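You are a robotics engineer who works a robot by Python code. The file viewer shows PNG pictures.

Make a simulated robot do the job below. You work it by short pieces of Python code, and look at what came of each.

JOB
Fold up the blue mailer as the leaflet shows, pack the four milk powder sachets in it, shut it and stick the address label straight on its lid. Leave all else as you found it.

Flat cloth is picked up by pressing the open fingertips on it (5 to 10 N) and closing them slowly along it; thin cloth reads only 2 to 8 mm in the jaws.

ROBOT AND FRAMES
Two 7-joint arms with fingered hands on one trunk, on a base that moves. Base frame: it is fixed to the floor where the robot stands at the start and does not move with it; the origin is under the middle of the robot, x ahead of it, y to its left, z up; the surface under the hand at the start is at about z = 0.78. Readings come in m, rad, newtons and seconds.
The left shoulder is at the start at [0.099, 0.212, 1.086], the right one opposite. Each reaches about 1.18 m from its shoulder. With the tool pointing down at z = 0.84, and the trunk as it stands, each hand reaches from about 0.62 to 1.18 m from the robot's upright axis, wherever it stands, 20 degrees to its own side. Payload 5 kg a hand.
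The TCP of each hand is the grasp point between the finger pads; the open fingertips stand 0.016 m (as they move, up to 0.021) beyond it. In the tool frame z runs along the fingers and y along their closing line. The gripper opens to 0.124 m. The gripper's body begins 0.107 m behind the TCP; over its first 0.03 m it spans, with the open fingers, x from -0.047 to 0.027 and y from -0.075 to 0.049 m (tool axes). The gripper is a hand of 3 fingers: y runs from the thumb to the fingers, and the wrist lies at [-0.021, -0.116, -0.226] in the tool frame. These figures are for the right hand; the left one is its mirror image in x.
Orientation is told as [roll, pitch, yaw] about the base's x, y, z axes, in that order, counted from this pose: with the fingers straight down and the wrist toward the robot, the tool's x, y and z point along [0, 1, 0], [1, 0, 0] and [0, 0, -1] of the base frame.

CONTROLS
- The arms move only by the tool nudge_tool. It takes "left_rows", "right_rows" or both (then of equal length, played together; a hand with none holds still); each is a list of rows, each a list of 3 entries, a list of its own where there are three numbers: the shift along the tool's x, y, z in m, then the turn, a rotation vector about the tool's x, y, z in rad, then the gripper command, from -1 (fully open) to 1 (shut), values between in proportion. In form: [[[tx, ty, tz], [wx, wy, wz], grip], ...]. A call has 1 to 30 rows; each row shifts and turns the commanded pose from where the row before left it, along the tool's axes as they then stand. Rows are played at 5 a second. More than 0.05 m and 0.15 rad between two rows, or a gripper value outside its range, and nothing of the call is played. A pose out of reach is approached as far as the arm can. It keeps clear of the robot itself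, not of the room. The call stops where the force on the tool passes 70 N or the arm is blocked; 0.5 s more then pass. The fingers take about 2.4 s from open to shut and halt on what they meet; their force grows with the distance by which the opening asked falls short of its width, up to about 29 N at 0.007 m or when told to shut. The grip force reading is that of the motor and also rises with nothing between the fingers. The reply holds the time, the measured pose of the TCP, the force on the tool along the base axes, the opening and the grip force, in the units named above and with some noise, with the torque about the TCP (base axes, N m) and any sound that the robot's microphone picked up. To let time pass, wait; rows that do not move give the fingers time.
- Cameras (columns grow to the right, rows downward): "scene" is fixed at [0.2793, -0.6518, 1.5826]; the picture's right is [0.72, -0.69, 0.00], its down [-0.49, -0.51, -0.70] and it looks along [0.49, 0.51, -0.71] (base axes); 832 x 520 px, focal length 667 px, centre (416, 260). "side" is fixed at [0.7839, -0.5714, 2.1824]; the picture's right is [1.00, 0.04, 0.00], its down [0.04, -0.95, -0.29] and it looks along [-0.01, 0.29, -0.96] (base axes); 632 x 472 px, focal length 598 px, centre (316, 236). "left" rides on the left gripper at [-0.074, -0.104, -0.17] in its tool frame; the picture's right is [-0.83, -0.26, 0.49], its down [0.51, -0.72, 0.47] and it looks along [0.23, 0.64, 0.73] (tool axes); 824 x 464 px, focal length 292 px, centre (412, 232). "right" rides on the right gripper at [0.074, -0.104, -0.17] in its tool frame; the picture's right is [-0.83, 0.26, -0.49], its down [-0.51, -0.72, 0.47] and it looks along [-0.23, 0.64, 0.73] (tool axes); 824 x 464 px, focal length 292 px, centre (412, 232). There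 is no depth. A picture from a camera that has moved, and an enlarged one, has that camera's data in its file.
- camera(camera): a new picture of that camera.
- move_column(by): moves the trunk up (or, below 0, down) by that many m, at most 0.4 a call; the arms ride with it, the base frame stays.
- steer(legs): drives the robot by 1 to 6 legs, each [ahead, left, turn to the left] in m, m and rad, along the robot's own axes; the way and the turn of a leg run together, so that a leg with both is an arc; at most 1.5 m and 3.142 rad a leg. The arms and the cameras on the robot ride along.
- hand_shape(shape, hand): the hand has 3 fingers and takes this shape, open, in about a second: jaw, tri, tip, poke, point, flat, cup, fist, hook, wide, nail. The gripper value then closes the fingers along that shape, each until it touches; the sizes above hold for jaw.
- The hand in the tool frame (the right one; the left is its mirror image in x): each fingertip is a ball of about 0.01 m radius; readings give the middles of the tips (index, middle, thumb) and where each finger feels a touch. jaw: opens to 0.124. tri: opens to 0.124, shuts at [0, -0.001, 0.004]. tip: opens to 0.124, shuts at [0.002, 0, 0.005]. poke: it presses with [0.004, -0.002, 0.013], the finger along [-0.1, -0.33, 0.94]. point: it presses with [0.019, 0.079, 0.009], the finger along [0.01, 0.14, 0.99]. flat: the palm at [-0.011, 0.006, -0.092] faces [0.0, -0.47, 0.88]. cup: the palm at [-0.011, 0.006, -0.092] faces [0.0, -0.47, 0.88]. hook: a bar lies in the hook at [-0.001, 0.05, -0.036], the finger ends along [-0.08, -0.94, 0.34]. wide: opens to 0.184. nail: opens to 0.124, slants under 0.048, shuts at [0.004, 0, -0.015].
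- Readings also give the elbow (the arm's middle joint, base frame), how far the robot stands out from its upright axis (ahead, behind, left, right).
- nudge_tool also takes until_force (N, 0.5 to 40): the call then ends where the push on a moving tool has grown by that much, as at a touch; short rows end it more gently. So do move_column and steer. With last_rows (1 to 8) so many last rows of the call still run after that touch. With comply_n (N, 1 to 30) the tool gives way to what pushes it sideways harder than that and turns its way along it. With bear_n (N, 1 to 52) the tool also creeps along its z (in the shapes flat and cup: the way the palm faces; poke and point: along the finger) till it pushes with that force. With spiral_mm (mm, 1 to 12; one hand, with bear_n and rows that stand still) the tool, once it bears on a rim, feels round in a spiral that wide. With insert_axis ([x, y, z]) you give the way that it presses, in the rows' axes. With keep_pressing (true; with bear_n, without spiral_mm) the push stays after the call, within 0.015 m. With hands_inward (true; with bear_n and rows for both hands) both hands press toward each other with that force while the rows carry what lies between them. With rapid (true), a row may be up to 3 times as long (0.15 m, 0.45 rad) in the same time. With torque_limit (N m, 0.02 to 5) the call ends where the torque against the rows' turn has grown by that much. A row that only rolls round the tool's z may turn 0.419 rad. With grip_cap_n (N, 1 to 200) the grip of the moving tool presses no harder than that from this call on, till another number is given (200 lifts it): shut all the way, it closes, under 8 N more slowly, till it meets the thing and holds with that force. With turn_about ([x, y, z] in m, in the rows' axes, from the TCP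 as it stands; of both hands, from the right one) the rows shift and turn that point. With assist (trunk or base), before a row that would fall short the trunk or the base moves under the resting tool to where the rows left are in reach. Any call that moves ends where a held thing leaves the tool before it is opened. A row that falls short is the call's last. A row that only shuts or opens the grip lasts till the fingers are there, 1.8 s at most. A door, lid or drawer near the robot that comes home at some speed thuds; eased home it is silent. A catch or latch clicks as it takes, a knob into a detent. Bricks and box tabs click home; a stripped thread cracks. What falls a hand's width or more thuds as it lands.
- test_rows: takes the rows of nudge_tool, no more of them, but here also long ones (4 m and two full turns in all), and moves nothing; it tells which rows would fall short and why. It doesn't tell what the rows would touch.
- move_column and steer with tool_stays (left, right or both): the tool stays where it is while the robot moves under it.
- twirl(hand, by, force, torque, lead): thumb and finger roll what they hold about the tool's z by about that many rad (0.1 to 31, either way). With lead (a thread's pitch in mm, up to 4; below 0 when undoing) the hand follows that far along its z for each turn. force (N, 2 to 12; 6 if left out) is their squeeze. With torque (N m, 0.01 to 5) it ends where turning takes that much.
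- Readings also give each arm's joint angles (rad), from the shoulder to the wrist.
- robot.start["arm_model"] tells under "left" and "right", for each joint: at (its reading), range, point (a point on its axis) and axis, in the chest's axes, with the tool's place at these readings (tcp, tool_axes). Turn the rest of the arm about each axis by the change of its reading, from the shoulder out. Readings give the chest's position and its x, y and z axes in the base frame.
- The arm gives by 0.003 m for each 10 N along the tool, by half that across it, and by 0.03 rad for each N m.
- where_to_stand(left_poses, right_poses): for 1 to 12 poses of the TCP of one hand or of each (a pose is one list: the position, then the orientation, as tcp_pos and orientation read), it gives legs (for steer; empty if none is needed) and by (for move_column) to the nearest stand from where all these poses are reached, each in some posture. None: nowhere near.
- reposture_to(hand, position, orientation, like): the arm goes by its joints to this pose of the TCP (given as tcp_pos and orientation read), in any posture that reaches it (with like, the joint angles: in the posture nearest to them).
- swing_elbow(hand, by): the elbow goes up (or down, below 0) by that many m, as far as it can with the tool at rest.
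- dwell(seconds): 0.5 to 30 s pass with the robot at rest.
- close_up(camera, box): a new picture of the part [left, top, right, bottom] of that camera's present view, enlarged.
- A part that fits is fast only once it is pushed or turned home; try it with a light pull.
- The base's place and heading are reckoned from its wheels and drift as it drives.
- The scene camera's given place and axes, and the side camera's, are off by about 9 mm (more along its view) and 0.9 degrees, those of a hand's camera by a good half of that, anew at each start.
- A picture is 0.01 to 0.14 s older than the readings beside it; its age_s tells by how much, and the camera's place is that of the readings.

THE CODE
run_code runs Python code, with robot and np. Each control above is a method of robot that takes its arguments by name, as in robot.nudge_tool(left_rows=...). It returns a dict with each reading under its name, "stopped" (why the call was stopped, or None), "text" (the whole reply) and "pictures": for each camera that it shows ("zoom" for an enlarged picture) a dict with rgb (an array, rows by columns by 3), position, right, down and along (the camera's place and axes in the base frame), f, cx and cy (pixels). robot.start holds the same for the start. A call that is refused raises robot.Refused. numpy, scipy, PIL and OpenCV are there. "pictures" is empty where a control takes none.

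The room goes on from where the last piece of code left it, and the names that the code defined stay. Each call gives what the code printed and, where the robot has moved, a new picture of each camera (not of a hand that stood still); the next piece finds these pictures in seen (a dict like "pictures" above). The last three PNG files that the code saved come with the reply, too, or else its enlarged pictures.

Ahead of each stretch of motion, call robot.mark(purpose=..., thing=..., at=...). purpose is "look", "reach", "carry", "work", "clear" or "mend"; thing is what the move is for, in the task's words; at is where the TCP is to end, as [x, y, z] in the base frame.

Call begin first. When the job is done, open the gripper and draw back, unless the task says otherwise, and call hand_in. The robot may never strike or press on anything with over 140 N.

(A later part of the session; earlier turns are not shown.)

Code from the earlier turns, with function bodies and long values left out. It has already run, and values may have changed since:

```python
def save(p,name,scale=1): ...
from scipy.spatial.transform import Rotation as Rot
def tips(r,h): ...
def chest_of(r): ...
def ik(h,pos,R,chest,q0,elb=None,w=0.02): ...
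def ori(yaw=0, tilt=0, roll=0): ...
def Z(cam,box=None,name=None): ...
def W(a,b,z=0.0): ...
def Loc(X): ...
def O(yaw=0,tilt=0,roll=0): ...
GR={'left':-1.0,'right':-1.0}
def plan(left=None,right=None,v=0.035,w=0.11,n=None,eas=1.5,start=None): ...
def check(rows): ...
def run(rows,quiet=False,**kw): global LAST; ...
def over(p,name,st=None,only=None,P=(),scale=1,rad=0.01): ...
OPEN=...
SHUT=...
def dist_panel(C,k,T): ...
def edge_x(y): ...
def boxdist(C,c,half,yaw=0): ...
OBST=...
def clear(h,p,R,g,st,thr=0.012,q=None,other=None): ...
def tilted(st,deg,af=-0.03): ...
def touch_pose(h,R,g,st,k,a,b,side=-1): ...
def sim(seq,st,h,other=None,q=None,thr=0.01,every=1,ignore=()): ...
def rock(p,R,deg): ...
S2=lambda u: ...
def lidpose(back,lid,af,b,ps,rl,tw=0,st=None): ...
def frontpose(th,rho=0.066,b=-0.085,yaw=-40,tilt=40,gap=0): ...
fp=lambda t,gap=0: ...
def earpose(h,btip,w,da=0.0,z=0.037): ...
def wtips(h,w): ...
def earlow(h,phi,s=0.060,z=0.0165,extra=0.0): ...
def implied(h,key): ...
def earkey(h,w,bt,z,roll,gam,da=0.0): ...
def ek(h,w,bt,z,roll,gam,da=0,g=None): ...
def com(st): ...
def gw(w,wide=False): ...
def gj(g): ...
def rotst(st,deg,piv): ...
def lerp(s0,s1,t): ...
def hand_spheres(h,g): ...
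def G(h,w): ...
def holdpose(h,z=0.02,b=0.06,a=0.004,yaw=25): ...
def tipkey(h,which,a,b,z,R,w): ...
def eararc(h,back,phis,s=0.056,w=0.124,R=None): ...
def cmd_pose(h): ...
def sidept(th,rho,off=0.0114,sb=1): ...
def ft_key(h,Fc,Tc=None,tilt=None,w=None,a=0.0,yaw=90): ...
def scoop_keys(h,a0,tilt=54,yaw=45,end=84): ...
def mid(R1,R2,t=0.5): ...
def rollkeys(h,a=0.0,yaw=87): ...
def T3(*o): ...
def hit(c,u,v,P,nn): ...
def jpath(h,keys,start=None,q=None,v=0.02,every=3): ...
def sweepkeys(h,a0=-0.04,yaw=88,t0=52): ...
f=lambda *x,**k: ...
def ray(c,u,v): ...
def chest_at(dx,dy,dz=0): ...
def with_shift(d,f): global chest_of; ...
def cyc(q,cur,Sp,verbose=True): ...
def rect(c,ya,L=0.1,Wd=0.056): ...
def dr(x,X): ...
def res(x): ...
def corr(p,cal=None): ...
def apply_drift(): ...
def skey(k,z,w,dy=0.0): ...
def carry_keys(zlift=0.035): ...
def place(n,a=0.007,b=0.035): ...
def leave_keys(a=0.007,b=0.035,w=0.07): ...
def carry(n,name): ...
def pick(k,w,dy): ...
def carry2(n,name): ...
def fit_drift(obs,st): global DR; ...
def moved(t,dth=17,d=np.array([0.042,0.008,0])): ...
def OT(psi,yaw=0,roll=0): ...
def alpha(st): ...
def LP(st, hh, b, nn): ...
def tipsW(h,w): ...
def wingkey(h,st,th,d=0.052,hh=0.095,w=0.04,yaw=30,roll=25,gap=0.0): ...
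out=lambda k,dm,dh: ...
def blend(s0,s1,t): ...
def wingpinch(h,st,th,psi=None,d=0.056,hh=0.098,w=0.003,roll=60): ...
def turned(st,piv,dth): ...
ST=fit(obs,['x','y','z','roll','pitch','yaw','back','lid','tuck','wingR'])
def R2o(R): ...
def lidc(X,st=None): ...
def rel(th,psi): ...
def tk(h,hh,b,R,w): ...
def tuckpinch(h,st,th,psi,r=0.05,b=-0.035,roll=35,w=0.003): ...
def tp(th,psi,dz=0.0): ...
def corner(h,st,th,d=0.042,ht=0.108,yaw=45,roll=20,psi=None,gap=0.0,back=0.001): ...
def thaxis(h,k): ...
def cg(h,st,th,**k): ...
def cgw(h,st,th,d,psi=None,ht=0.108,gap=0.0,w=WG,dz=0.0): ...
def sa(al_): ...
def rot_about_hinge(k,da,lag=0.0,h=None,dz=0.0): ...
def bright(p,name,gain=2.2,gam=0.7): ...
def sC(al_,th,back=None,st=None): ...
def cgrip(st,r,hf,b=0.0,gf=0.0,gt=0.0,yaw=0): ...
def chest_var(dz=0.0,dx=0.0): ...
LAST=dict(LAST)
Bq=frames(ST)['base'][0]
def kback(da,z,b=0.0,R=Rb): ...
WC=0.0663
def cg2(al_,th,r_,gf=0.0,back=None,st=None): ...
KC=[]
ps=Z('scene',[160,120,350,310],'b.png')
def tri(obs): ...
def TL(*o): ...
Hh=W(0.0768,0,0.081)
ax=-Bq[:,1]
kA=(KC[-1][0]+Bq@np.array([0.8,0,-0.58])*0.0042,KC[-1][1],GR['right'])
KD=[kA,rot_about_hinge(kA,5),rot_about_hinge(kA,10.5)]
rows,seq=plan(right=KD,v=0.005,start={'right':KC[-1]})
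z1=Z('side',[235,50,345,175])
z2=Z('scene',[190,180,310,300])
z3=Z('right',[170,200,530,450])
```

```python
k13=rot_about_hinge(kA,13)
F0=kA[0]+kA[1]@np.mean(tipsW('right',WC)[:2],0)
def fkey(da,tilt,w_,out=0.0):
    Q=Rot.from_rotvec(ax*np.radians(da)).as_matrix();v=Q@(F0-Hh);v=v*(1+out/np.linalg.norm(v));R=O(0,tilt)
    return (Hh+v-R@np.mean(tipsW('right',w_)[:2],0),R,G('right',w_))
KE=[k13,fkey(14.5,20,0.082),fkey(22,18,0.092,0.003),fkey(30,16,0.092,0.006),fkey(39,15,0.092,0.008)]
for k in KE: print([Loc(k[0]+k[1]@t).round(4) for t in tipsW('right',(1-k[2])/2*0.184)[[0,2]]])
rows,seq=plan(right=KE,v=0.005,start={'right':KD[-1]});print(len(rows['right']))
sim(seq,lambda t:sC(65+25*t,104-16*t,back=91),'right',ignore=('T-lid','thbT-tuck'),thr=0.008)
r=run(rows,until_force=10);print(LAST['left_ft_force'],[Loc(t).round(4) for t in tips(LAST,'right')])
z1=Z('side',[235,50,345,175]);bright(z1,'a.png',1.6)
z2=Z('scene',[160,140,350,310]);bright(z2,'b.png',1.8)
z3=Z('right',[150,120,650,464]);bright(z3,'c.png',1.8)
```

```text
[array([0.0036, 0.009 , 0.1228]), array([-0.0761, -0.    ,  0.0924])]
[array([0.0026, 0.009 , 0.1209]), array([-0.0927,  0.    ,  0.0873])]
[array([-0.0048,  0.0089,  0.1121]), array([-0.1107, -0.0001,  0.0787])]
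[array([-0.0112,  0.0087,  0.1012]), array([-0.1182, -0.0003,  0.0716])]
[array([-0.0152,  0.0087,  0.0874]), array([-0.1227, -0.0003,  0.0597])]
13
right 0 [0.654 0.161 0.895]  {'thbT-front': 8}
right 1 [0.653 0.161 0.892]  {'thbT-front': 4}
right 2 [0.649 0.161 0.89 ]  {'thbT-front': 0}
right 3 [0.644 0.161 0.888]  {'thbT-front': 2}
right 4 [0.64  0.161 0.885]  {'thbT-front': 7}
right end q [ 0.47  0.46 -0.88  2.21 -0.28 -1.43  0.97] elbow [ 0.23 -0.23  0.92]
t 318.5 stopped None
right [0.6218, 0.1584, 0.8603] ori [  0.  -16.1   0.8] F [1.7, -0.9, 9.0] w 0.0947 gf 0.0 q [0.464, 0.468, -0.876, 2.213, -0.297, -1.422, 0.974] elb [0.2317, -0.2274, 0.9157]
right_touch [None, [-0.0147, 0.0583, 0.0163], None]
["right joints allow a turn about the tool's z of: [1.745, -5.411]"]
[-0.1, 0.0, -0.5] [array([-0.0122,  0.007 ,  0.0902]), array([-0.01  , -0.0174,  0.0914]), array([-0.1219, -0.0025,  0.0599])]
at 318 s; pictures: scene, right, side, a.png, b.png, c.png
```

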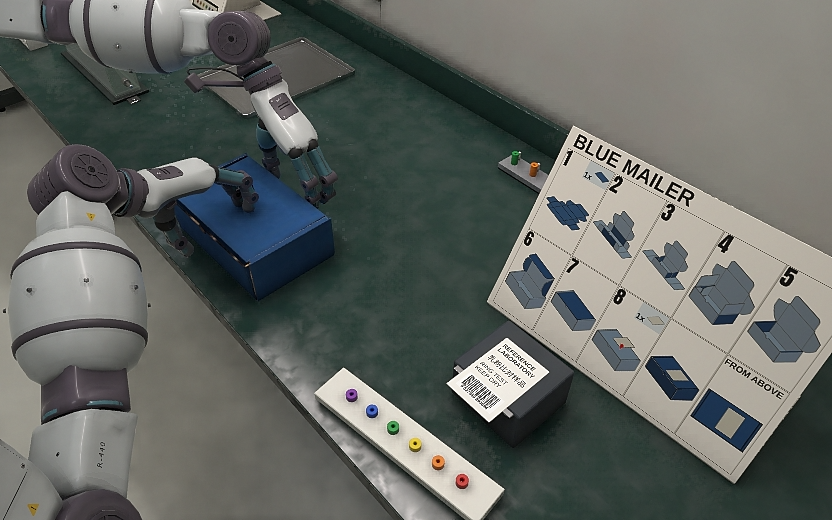

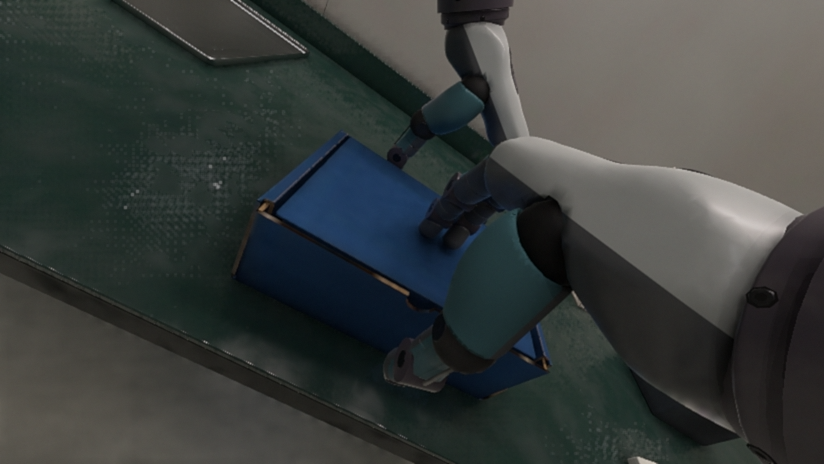

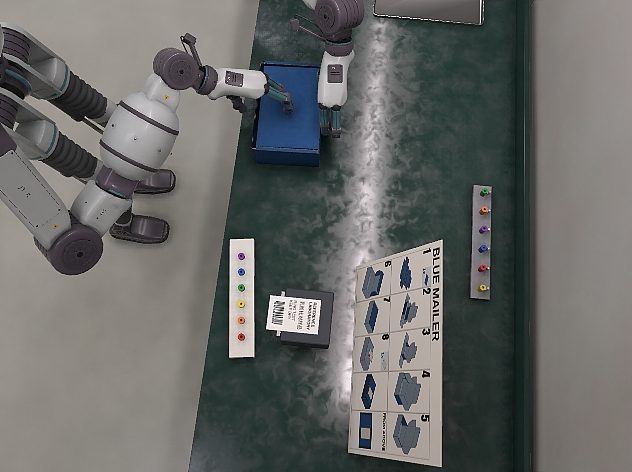

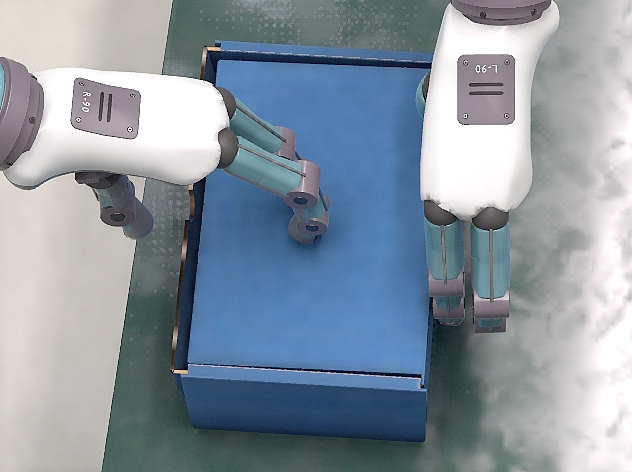

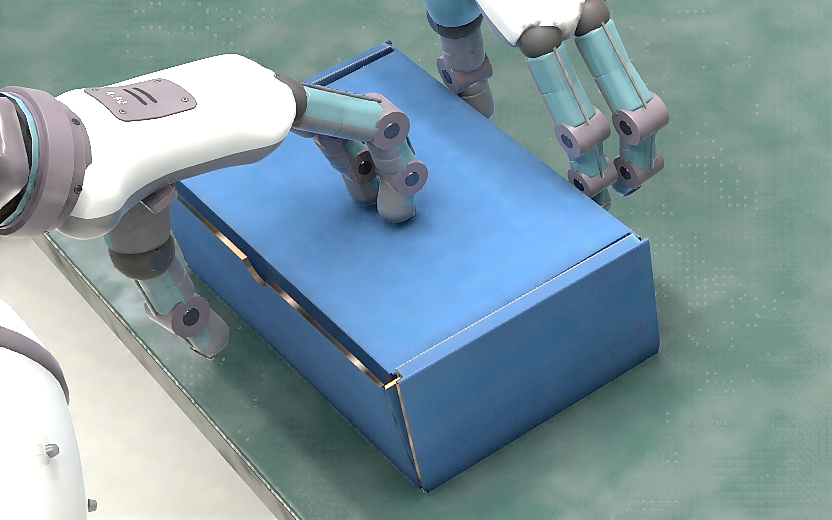

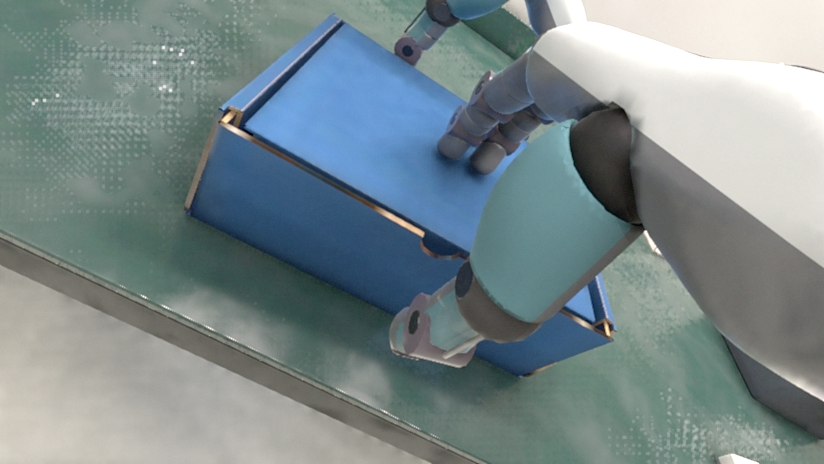

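```python
z1=Z('side',[245,130,285,170]);bright(z1,'a.png',1.6)
z2=Z('scene',[228,250,288,305]);bright(z2,'b.png',1.8)
z3=Z('right',[215,180,345,290]);bright(z3,'c.png',1.8)
```

```text
at 318 s; pictures: a.png, b.png, c.png
```

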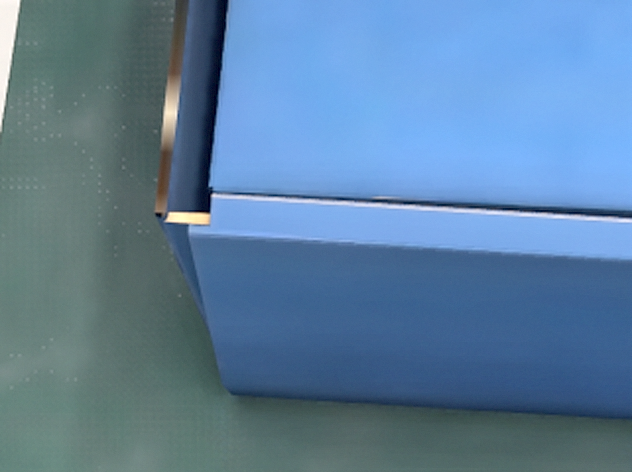

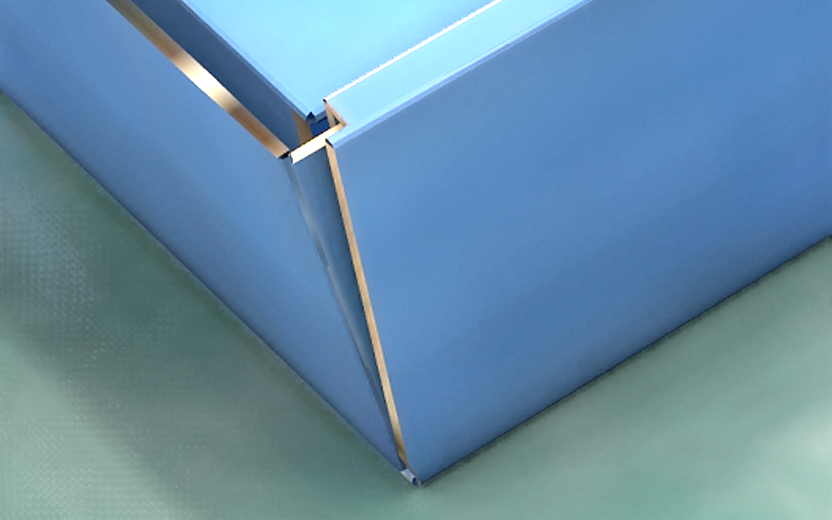

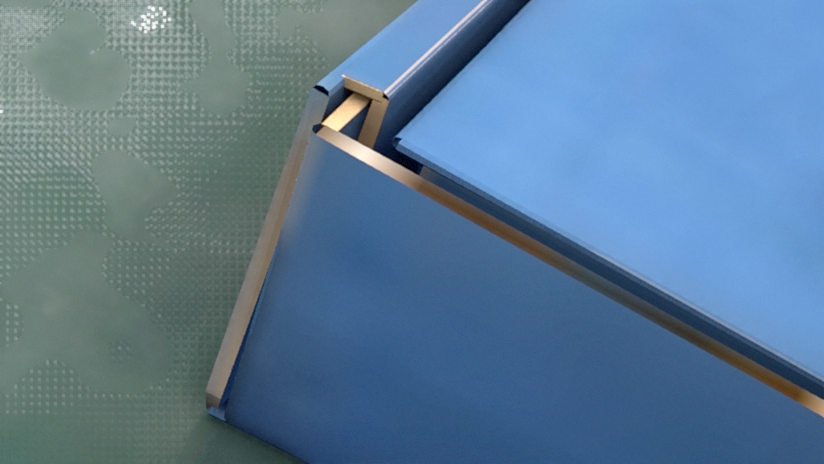

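```python
z1=Z('side',[255,275,350,355]);save(z1,'a.png')
z2=Z('scene',[435,310,585,455]);save(z2,'b.png')
z3=Z('scene',[570,285,790,470]);save(z3,'c.png')
```

```text
at 318 s; pictures: a.png, b.png, c.png
```

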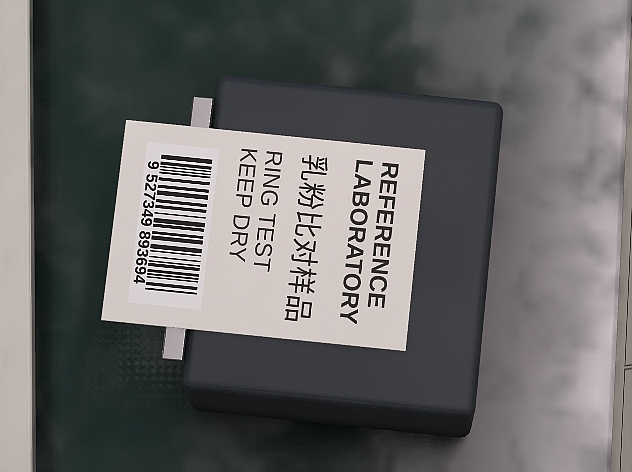

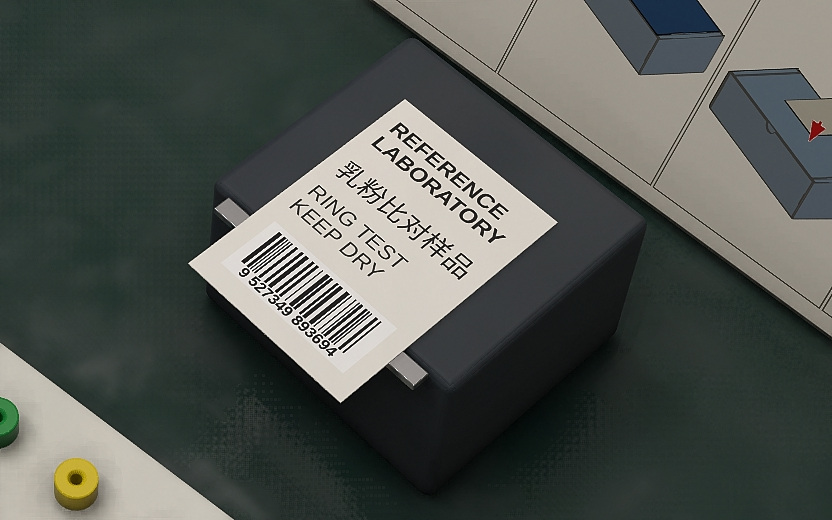

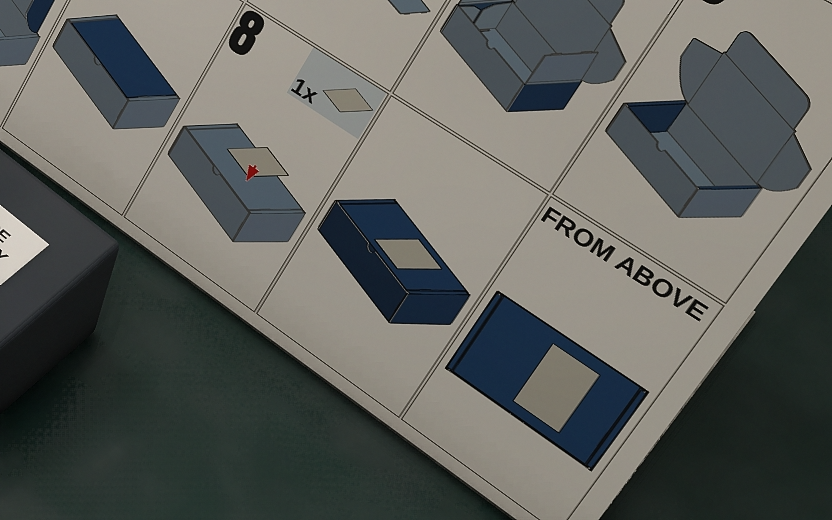

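```python
z3=Z('scene',[670,378,760,460]);save(z3,'a.png')
z4=Z('scene',[635,345,715,410]);save(z4,'b.png')
z5=Z('side',[345,405,405,460]);save(z5,'c.png')
```

```text
at 318 s; pictures: a.png, b.png, c.png
```

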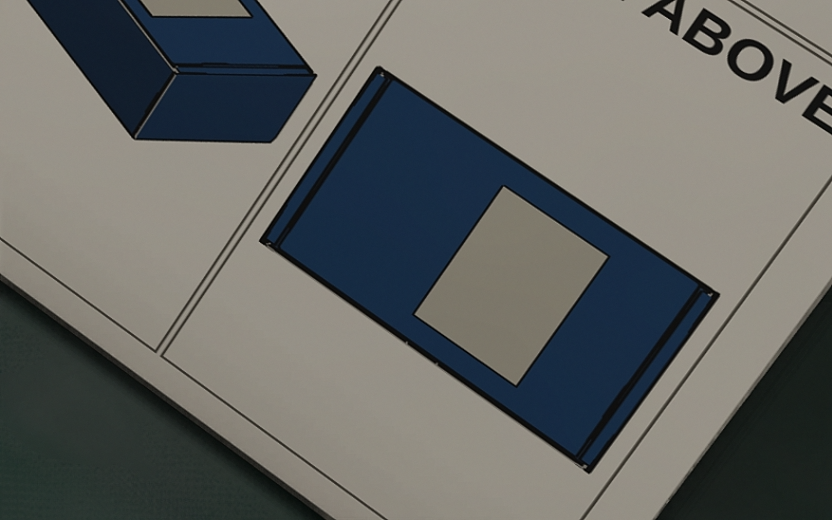

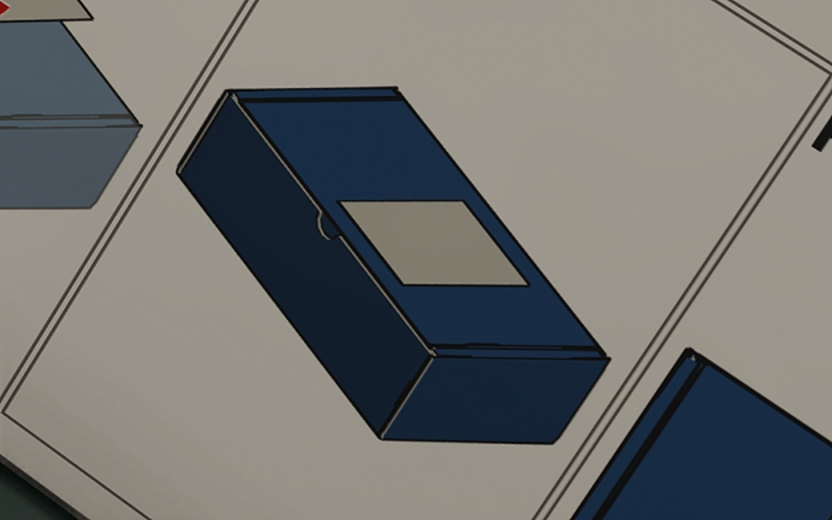

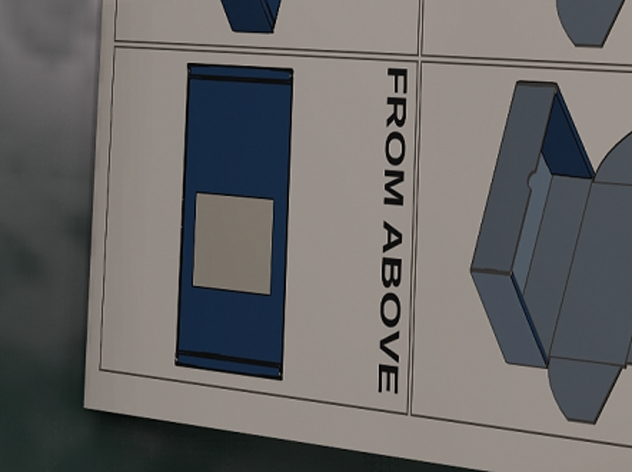

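```python
import cv2
for src,lab in[([(379,67),(719,294),(590,472),(260,240)],[(503,185),(609,257),(517,386),(413,314)]),([(293,69),(282,379),(176,365),(188,64)],[(274,199),(271,295),(193,287),(197,192)])]:
    Hm=cv2.getPerspectiveTransform(np.float32(src),np.float32([(0.0795,0.1215),(0.0795,-0.1215),(-0.0795,-0.1215),(-0.0795,0.1215)]))
    L=cv2.perspectiveTransform(np.float32([lab]),Hm)[0];print(L.round(4).tolist(),L.mean(0).round(4))
LBp=dict(NL=((126,120),(188,263)),NR=((101,320),(341,403)),FL=((426,150),(406,99)),FR=((406,351),(558,222)))
LB={k:T3((z1,*a),(z2,*b)) for k,(a,b) in LBp.items()}
for k in LB: print(k,LB[k].round(4))
print(np.linalg.norm(LB['FL']-LB['NL']),np.linalg.norm(LB['NL']-LB['NR']),np.degrees(np.arctan2(*(LB['FL']+LB['FR']-LB['NL']-LB['NR'])[[1,0]])))
print('bar',T3((z1,193,97),(z2,215,210)).round(4),T3((z1,162,357),(z2,413,386)).round(4),T3((z1,182,359),(z2,428,373)).round(4))
print('body',T3((z1,188,385),(z2,447,385)).round(4),T3((z1,474,410),(z2,644,222)).round(4))
print(OBST)
# button board
zb=Z('side',[215,225,290,370],'a.png');zc=Z('scene',[305,355,515,520],'b.png')
```

```text
[[0.057999998331069946, 0.01810000091791153], [0.057500001043081284, -0.05770000070333481], [-0.05849999934434891, -0.05770000070333481], [-0.05889999866485596, 0.017799999564886093]] [-0.0005 -0.0199]
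[[0.058400001376867294, 0.017899999395012856], [0.05909999832510948, -0.057500001043081284], [-0.05820000171661377, -0.05790000036358833], [-0.05779999867081642, 0.018400000408291817]] [ 0.0004 -0.0198]
NL [ 0.6762 -0.3099  0.8553]
NR [ 0.6731 -0.3861  0.8551]
FL [ 0.7905 -0.3148  0.8555]
FR [ 0.7874 -0.3907  0.8553]
0.11446736433318522 0.07623483721360003 -2.3500564192206834
bar [ 0.7009 -0.2995  0.8538] [ 0.6969 -0.3983  0.8539] [ 0.7044 -0.3987  0.8543]
body [ 0.7069 -0.4068  0.8523] [ 0.8141 -0.4105  0.85  ]
{'table': (array([ 0.9514, -0.0103,  0.76  ]), array([0.4 , 1.5 , 0.02]), np.float64(-0.04035187712438124)), 'tray': (array([1.0378, 0.5886, 0.785 ]), array([0.155, 0.11 , 0.012]), np.float64(-0.01985187712438124)), 'rack': (array([ 0.6059, -0.3088,  0.792 ]), array([0.032, 0.145, 0.016]), np.float64(0.10014812287561876)), 'dispenser': (array([ 0.7644, -0.3522,  0.817 ]), array([0.06 , 0.06 , 0.038]), np.float64(-0.03985187712438124)), 'case': (array([0.7567, 0.8928, 0.847 ]), array([0.043, 0.152, 0.068]), np.float64(-0.04985187712438124)), 'leaflet': (array([ 0.9853, -0.44  ,  0.9   ]), array([0.11 , 0.23 , 0.145]), np.float64(-0.03985187712438124))}
at 318 s; pictures: a.png, b.png
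```

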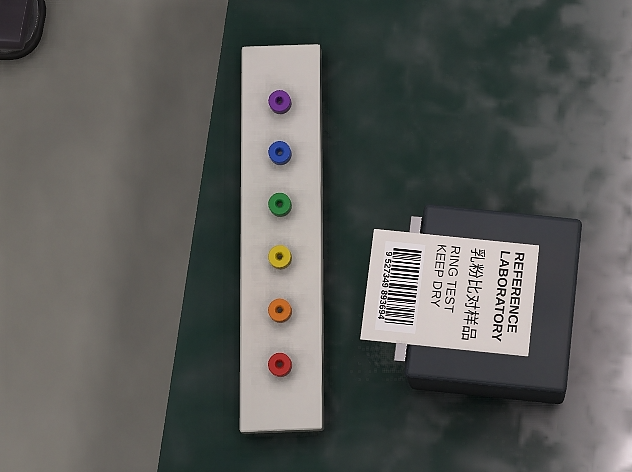

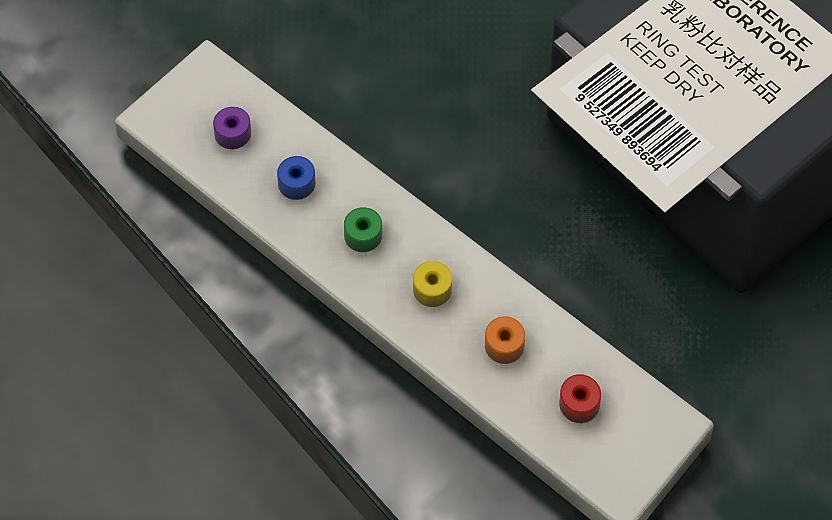

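```python
print('board',T3((zb,242,46),(zc,116,121)).round(4),T3((zb,320,44),(zc,207,40)).round(4),T3((zb,323,427),(zc,712,424)).round(4))
for nm,a,b in[('green',(279,203),(363,224)),('yellow',(279,256),(433,278)),('orange',(280,309),(505,335))]: print(nm,T3((zb,*a),(zc,*b)).round(4))
print(OPEN,SHUT)
LN=(LB['NL']+LB['NR'])/2;LF=(LB['FL']+LB['FR'])/2;lx=(LF-LN)/np.linalg.norm(LF-LN);lyaw=np.degrees(np.arctan2(lx[1],lx[0]));ly=np.array([-lx[1],lx[0],0])
def labkey(tilt,w_,back=0.0,dz=0.0,e=0.0105,side=0.0):
    R=ori(lyaw,tilt,0);Tc=LN+lx*(e-back)+ly*side+[0,0,-0.0101+dz]
    return (Tc-R@tipsW('right',w_)[2],R,G('right',w_) if w_>0.004 else 1.0)
for tilt in(60,65,70,75,80):
    for w_,back,dz in[(0.03,0.03,-0.004),(0.03,0,-0.004),(0.0,0,0)]:
        k=labkey(tilt,w_,back,dz);q,e,er,P=ik('right',k[0],k[1],chest_of(LAST),np.array([0.4,0.5,-0.2,1.6,0.3,0.2,0.3]))
        print(tilt,w_,back,k[0].round(3),np.round(q,2),np.round(P[3],2),clear('right',*k,ST,0.03,q))
```

```text
board [ 0.5632 -0.169   0.7967] [ 0.6201 -0.1632  0.7962] [ 0.6471 -0.4406  0.7944]
green [ 0.6029 -0.2865  0.8073]
yellow [ 0.6066 -0.3246  0.8076]
orange [ 0.6107 -0.3618  0.8056]
{'iM': (0.012, 0.037, -0.096), 'iP': (0.011, 0.056, -0.043), 'iD': (0.009, 0.065, -0.016), 'iT': (0.009, 0.071, 0.004), 'mM': (-0.017, 0.039, -0.097), 'mP': (-0.015, 0.08, -0.05), 'mD': (-0.016, 0.08, -0.017), 'mT': (-0.016, 0.072, 0.005), 'tB': (0.013, -0.04, -0.118), 'tM': (0.005, -0.054, -0.06), 'tI': (0.002, -0.066, -0.022), 'tT': (0, -0.072, 0.002)} {'iM': (0.012, 0.037, -0.096), 'iP': (0.009, 0.034, -0.035), 'iD': (0.009, 0.024, -0.013), 'iT': (0.008, 0.01, 0.005), 'mM': (-0.017, 0.039, -0.097), 'mP': (-0.016, 0.049, -0.035), 'mD': (-0.016, 0.031, -0.01), 'mT': (-0.016, 0.01, 0.005), 'tB': (0.013, -0.04, -0.118), 'tM':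 (0.007, -0.033, -0.062), 'tI': (0.003, -0.018, -0.023), 'tT': (0, -0.011, 0.004)}
60 0.03 0.03 [ 0.665 -0.348  0.865] [-0.18  0.53  0.27  1.78  0.31  0.25  0.28] [-0.02 -0.29  0.96] {'thbT-rack': 26, 'midT-dispenser': 27, 'idxT-dispenser': 27}
60 0.03 0 [ 0.695 -0.349  0.866] [-0.11  0.54  0.24  1.74  0.31  0.23  0.28] [ 0.01 -0.29  0.95] {'thbT-dispenser': 9, 'midT-dispenser': 20, 'idxT-dispenser': 20}
60 0.0 0 [ 0.687 -0.349  0.857] [-0.12  0.53  0.24  1.73  0.31  0.25  0.27] [ 0.   -0.29  0.95] {'midT-dispenser': 1, 'idxT-dispenser': 1, 'thbT-dispenser': 9, 'idx-dispenser': 21, 'mid-dispenser': 23}
65 0.03 0.03 [ 0.663 -0.348  0.866] [-0.16  0.5   0.26  1.74  0.31  0.37  0.26] [-0.02 -0.28  0.95] {'thbT-rack': 26, 'thb-rack': 29}
65 0.03 0 [ 0.693 -0.349  0.866] [-0.1   0.51  0.23  1.69  0.31  0.35  0.26] [ 0.01 -0.28  0.95] {'thbT-dispenser': 9, 'midT-dispenser': 22, 'idxT-dispenser': 22}
65 0.0 0 [ 0.686 -0.348  0.857] [-0.11  0.51  0.23  1.68  0.31  0.38  0.25] [ 0.01 -0.28  0.95] {'midT-dispenser': 3, 'idxT-dispenser': 3, 'thbT-dispenser': 9, 'idx-dispenser': 23, 'mid-dispenser': 25, 'thb-rack': 26}
70 0.03 0.03 [ 0.661 -0.347  0.867] [-0.15  0.48  0.25  1.69  0.31  0.49  0.25] [-0.01 -0.27  0.95] {'thbT-rack': 25, 'thb-rack': 25}
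70 0.03 0 [ 0.691 -0.349  0.867] [-0.08  0.5   0.22  1.64  0.31  0.48  0.24] [ 0.02 -0.28  0.94] {'thbT-dispenser': 9, 'idxT-dispenser': 23, 'midT-dispenser': 24, 'thb-rack': 25}
70 0.0 0 [ 0.685 -0.348  0.857] [-0.09  0.49  0.22  1.63  0.31  0.5   0.24] [ 0.01 -0.27  0.94] {'midT-dispenser': 5, 'idxT-dispenser': 5, 'thbT-dispenser': 9, 'thb-rack': 20, 'idx-dispenser': 25, 'mid-dispenser': 27}
75 0.03 0.03 [ 0.658 -0.347  0.867] [-0.13  0.47  0.24  1.63  0.31  0.62  0.23] [-0.   -0.27  0.94] {'thb-rack': 19, 'thbT-rack': 25}
75 0.03 0 [ 0.688 -0.349  0.867] [-0.06  0.48  0.21  1.59  0.31  0.6   0.23] [ 0.02 -0.27  0.93] {'thbT-dispenser': 9, 'thb-rack': 19, 'midT-dispenser': 25, 'idxT-dispenser': 25}
75 0.0 0 [ 0.684 -0.348  0.857] [-0.06  0.48  0.2   1.57  0.31  0.63  0.22] [ 0.02 -0.27  0.93] {'midT-dispenser': 6, 'idxT-dispenser': 6, 'thbT-dispenser': 9, 'thb-rack': 14, 'flange-table': 26, 'idx-dispenser': 27, 'mid-dispenser': 29}
80 0.03 0.03 [ 0.656 -0.347  0.867] [-0.1   0.46  0.22  1.57  0.31  0.74  0.22] [ 0.   -0.26  0.93] {'thb-rack': 14, 'thbT-rack': 24}
80 0.03 0 [ 0.686 -0.348  0.867] [-0.03  0.47  0.19  1.53  0.32  0.73  0.22] [ 0.03 -0.26  0.93] {'thbT-dispenser': 10, 'thb-rack': 14, 'flange-table': 19, 'midT-dispenser': 27, 'idxT-dispenser': 27, 'thbT-rack': 28}
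80 0.0 0 [ 0.683 -0.348  0.857] [-0.03  0.47  0.18  1.5   0.32  0.75  0.21] [ 0.03 -0.26  0.93] {'thb-rack': 8, 'midT-dispenser': 8, 'idxT-dispenser': 8, 'thbT-dispenser': 9, 'flange-table': 12, 'thbT-rack': 28, 'idx-dispenser': 29}
at 318 s; pictures: none, as the robot has not moved
```

```python
ST.update(dict(x=0.6885,lid=90+90-ST['back']-0.0,tuck=90,wingL=89,wingR=89));ST.update(back=91.5,lid=89.5)
p0,R00=cmd_pose('right')
pre=labkey(73,0.03,0.028,-0.003)
kR=[(p0+[-0.002,-0.003,0.03],R00,GR['right']),(np.array([0.625,0.03,0.925]),mid(R00,pre[1],0.3),G('right',0.07)),(np.array([0.635,-0.24,0.905]),mid(R00,pre[1],0.85),G('right',0.035)),(pre[0]+[-0.008,0.02,0.006],pre[1],pre[2]),pre]
rows,seq=plan(right=kR,v=0.035,start={'right':(p0,R00,GR['right'])})
q=sim(seq,ST,'right',thr=0.015);check(rows);jpath('right',kR)
```

```text
right 0 [0.621 0.158 0.872]  {'midT-lid': 12, 'idxT-lid': 12}
right end q [-0.02  1.1  -0.51  1.65 -1.78 -1.09  2.76] elbow [ 0.09 -0.46  1.11]
18 rows: every row is in reach
right fingertips at the last pose, as now bent (base frame): [[0.681, -0.338, 0.92], [0.681, -0.362, 0.923], [0.645, -0.346, 0.813]]
0 [-0.068 -0.002  0.085] [ 0.47  0.47 -0.88  2.22 -0.3  -1.43  0.97] [ 0.23 -0.23  0.92] 0.0 0.0
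3 [-0.069 -0.022  0.122] [ 0.46  0.51 -0.86  2.3  -0.33 -1.43  0.97] [ 0.23 -0.25  0.93] 0.0 0.0
6 [-0.067 -0.089  0.141] [ 0.38  0.68 -0.8   2.37 -0.41 -1.28  1.06] [ 0.19 -0.32  0.96] 0.0 0.0
9 [-0.066 -0.153  0.145] [ 0.26  0.83 -0.72  2.37 -0.55 -1.11  1.23] [ 0.15 -0.38  1.  ] 0.0 0.0
12 [-0.064 -0.213  0.143] [ 0.13  0.95 -0.62  2.33 -0.75 -0.97  1.46] [ 0.11 -0.42  1.05] 0.0 0.0
15 [-0.063 -0.274  0.139] [-0.    1.03 -0.52  2.26 -1.   -0.88  1.75] [ 0.09 -0.44  1.08] 0.0 0.0
18 [-0.062 -0.335  0.133] [-0.1   1.09 -0.46  2.15 -1.27 -0.89  2.07] [ 0.07 -0.46  1.11] 0.0 0.0
21 [-0.059 -0.394  0.126] [-0.13  1.13 -0.44  2.02 -1.5  -0.96  2.35] [ 0.07 -0.47  1.13] 0.0 0.0
24 [-0.052 -0.45   0.109] [-0.11  1.12 -0.45  1.85 -1.67 -1.03  2.57] [ 0.08 -0.47  1.13] 0.0 0.0
27 [-0.037 -0.501  0.09 ] [-0.04  1.09 -0.48  1.67 -1.79 -1.08  2.74] [ 0.09 -0.46  1.11] 0.0 0.0
28 [-0.034 -0.509  0.088] [-0.03  1.09 -0.49  1.65 -1.79 -1.08  2.76] [ 0.09 -0.46  1.11] 0.0 0.0
max step 0.11
at 318 s; pictures: scene, side
```

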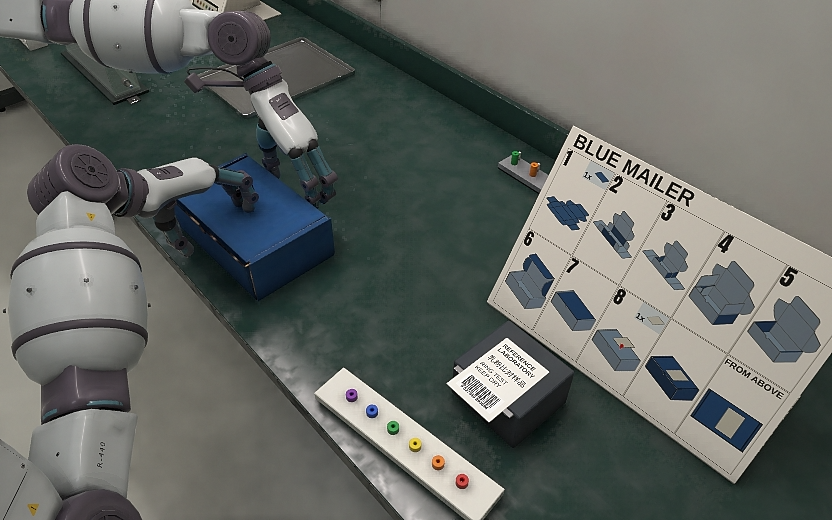

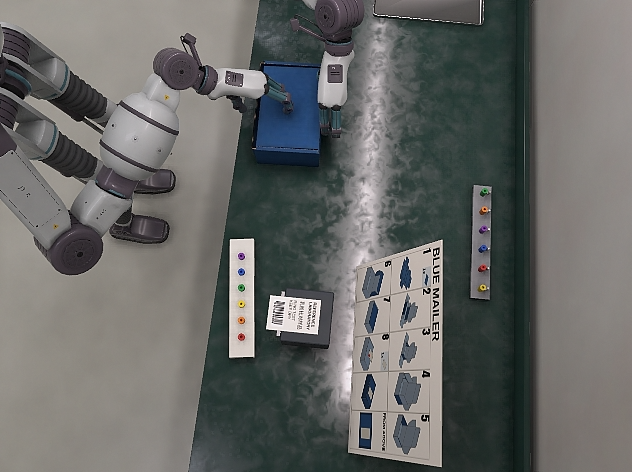

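```python
kR=[(p0+[-0.002,-0.003,0.03],R00,GR['right']),(np.array([0.64,0.02,0.925]),ori(12,18,0),G('right',0.07)),(np.array([0.65,-0.22,0.93]),ori(8,30,0),G('right',0.04)),(np.array([0.645,-0.335,0.90]),ori(2,52,0),G('right',0.03)),(pre[0]+[-0.008,0.0,0.004],ori(lyaw,70,0),pre[2]),pre]
rows,seq=plan(right=kR,v=0.035,start={'right':(p0,R00,GR['right'])})
q=sim(seq,ST,'right',thr=0.015);check(rows);jpath('right',kR)
```

```text
right 0 [0.621 0.158 0.872]  {'midT-lid': 12, 'idxT-lid': 13}
right end q [-0.02  0.2   0.5   1.65 -0.45  0.59  0.82] elbow [ 0.02 -0.15  0.89]
21 rows: every row is in reach
right fingertips at the last pose, as now bent (base frame): [[0.682, -0.338, 0.92], [0.681, -0.362, 0.922], [0.645, -0.346, 0.812]]
0 [-0.068 -0.002  0.085] [ 0.47  0.47 -0.88  2.22 -0.3  -1.43  0.97] [ 0.23 -0.23  0.92] 0.0 0.0
3 [-0.067 -0.021  0.121] [ 0.49  0.52 -0.84  2.29 -0.21 -1.44  0.92] [ 0.24 -0.25  0.93] 0.0 0.0
6 [-0.058 -0.083  0.139] [ 0.48  0.7  -0.74  2.34 -0.03 -1.3   0.9 ] [ 0.23 -0.33  0.98] 0.0 0.0
9 [-0.051 -0.15   0.145] [ 0.44  0.89 -0.65  2.35  0.11 -1.1   0.9 ] [ 0.21 -0.4   1.04] 0.0 0.0
12 [-0.048 -0.208  0.147] [ 0.33  1.03 -0.55  2.34  0.09 -0.94  0.97] [ 0.17 -0.44  1.08] 0.0 0.0
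15 [-0.045 -0.268  0.149] [ 0.19  1.15 -0.43  2.31  0.03 -0.78  1.09] [ 0.14 -0.47  1.13] 0.0 0.0
18 [-0.044 -0.328  0.15 ] [-0.02  1.24 -0.25  2.26 -0.08 -0.62  1.24] [ 0.11 -0.49  1.18] 0.0 0.0
21 [-0.044 -0.387  0.15 ] [-0.28  1.22  0.02  2.19 -0.18 -0.47  1.32] [ 0.07 -0.49  1.18] 0.0 0.0
24 [-0.047 -0.454  0.138] [-0.35  0.91  0.22  2.07 -0.39 -0.2   1.28] [-0.01 -0.43  1.09] 0.0 0.0
27 [-0.05  -0.498  0.118] [-0.25  0.57  0.34  1.92 -0.51  0.11  1.16] [-0.04 -0.31  0.98] 0.0 0.0
30 [-0.041 -0.508  0.091] [-0.05  0.21  0.5   1.7  -0.5   0.53  0.88] [ 0.01 -0.16  0.89] 0.0 0.0
31 [-0.034 -0.509  0.088] [-0.01  0.19  0.51  1.65 -0.48  0.59  0.84] [ 0.03 -0.15  0.89] 0.0 0.0
max step 0.15
at 318 s; pictures: scene, side
```

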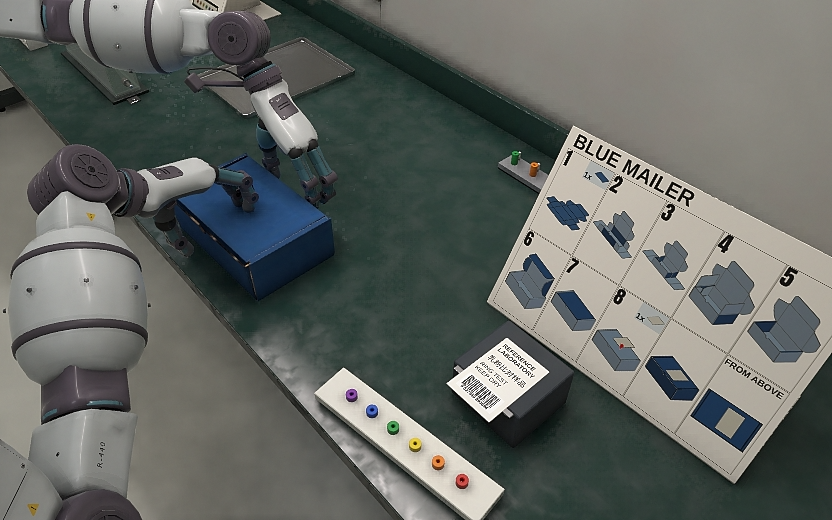

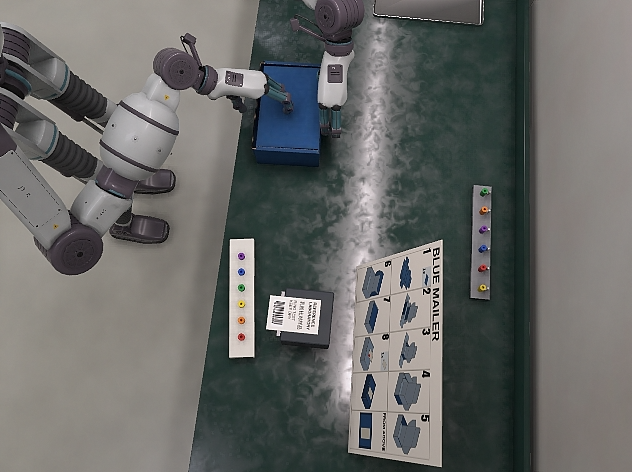

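```python
robot.mark(purpose='reach',thing='address label',at=[float(x) for x in pre[0]])
r=run(rows)
pr=Z('right');over(pr,'a.png',P=list(LB.values()),rad=0.002,scale=1.4,only=[])
z2=Z('scene',[160,140,350,310]);bright(z2,'b.png',1.8)
z1=Z('scene',[360,300,560,470],'c.png')
print(tips(LAST,'right').round(4))
```

```text
t 323.3 stopped None
right [0.659, -0.3476, 0.8676] ori [ -0.9 -72.   -1.7] F [1.0, 0.2, 0.5] w 0.0329 gf 0.0 q [-0.002, 0.164, 0.539, 1.676, -0.581, 0.585, 0.918] elb [0.026, -0.1379, 0.8818]
["right joints allow a turn about the tool's z of: [0.524, -3.491]"]
[[ 0.6715 -0.3398  0.8892]
 [ 0.6699 -0.3638  0.89  ]
 [ 0.6535 -0.3481  0.8415]]
at 323 s; pictures: scene, right, side, a.png, b.png, c.png
```

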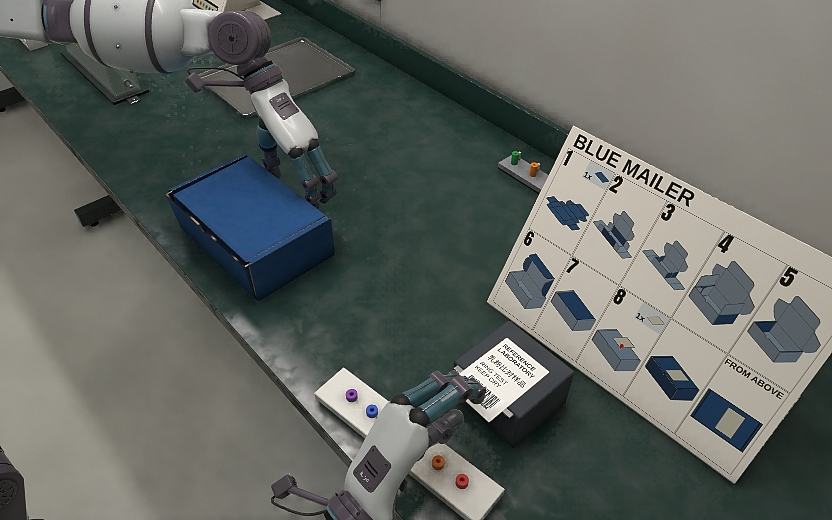

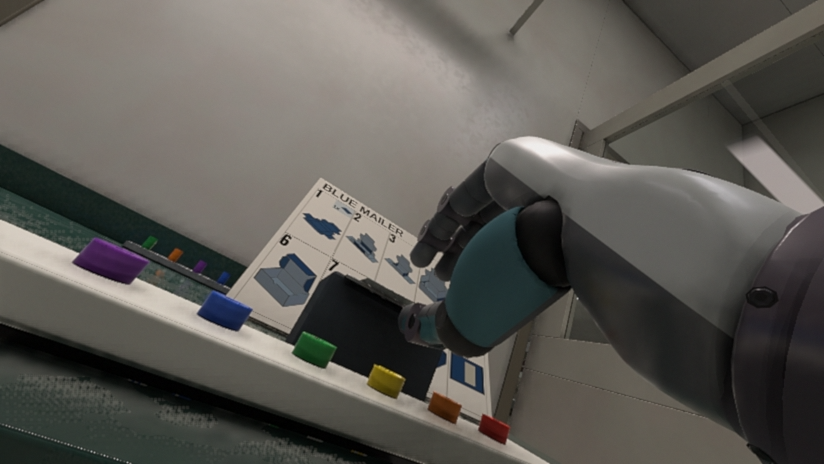

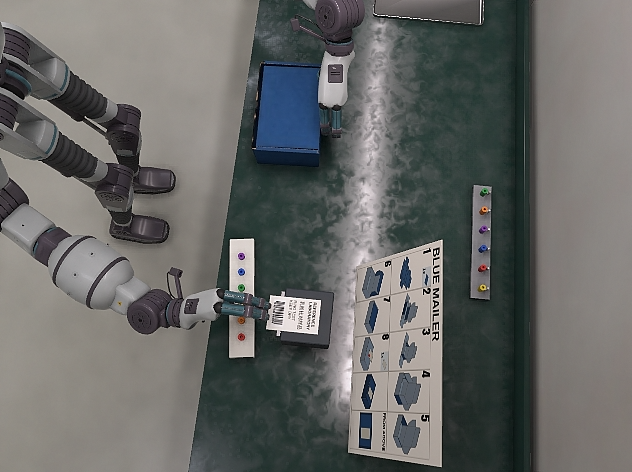

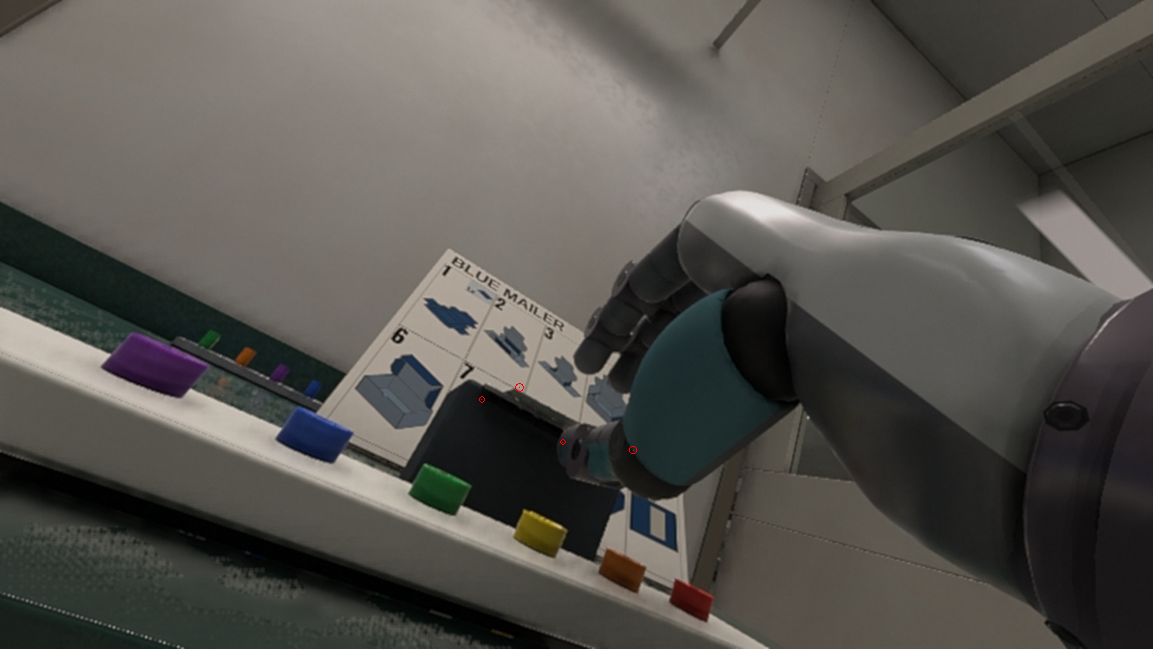

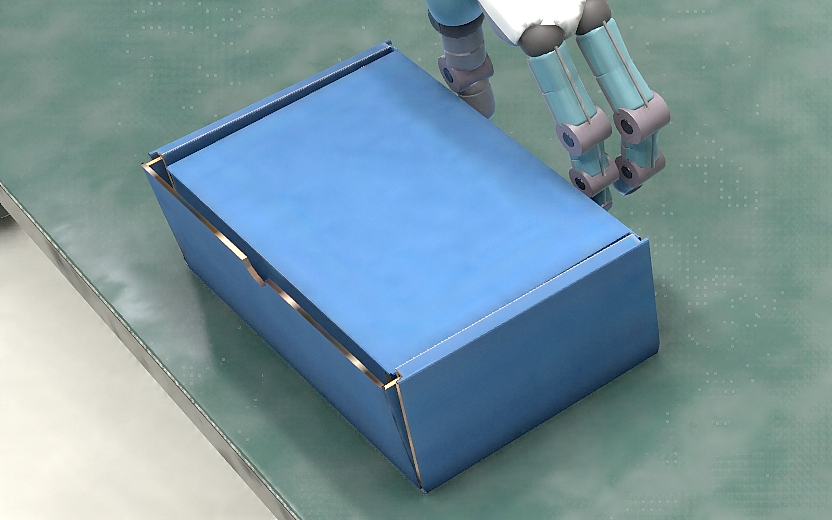

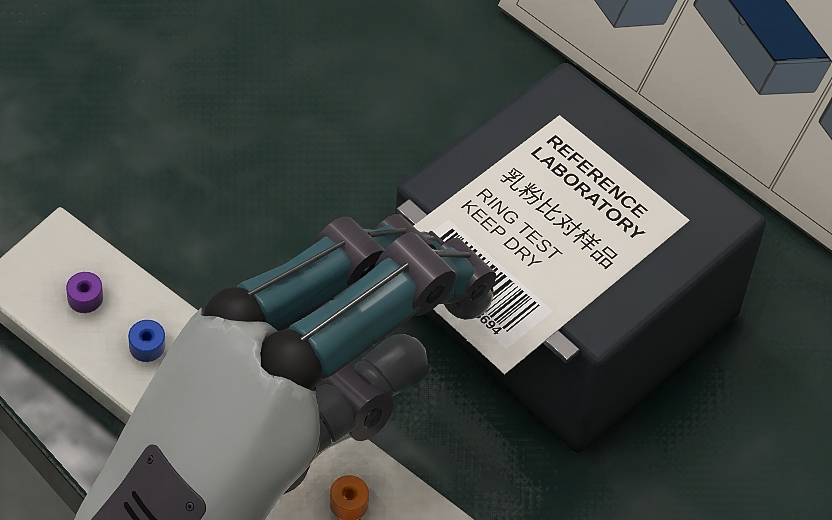

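```python
z=Z('right',[320,240,460,350]);q_=dict(z);q_['rgb']=(np.clip(z['rgb']/255*1.6,0,1)**0.75*255).astype('uint8');over(q_,'a.png',P=[LB['NL'],LB['NR'],LB['NL']+lx*0.024,tips(LAST,'right')[2]],rad=0.0007,only=[])
zs=Z('side',[225,275,320,350]);over(zs,'b.png',P=list(LB.values())+list(tips(LAST,'right')),rad=0.001,only=[])
```

```text
at 323 s; pictures: a.png, b.png
```

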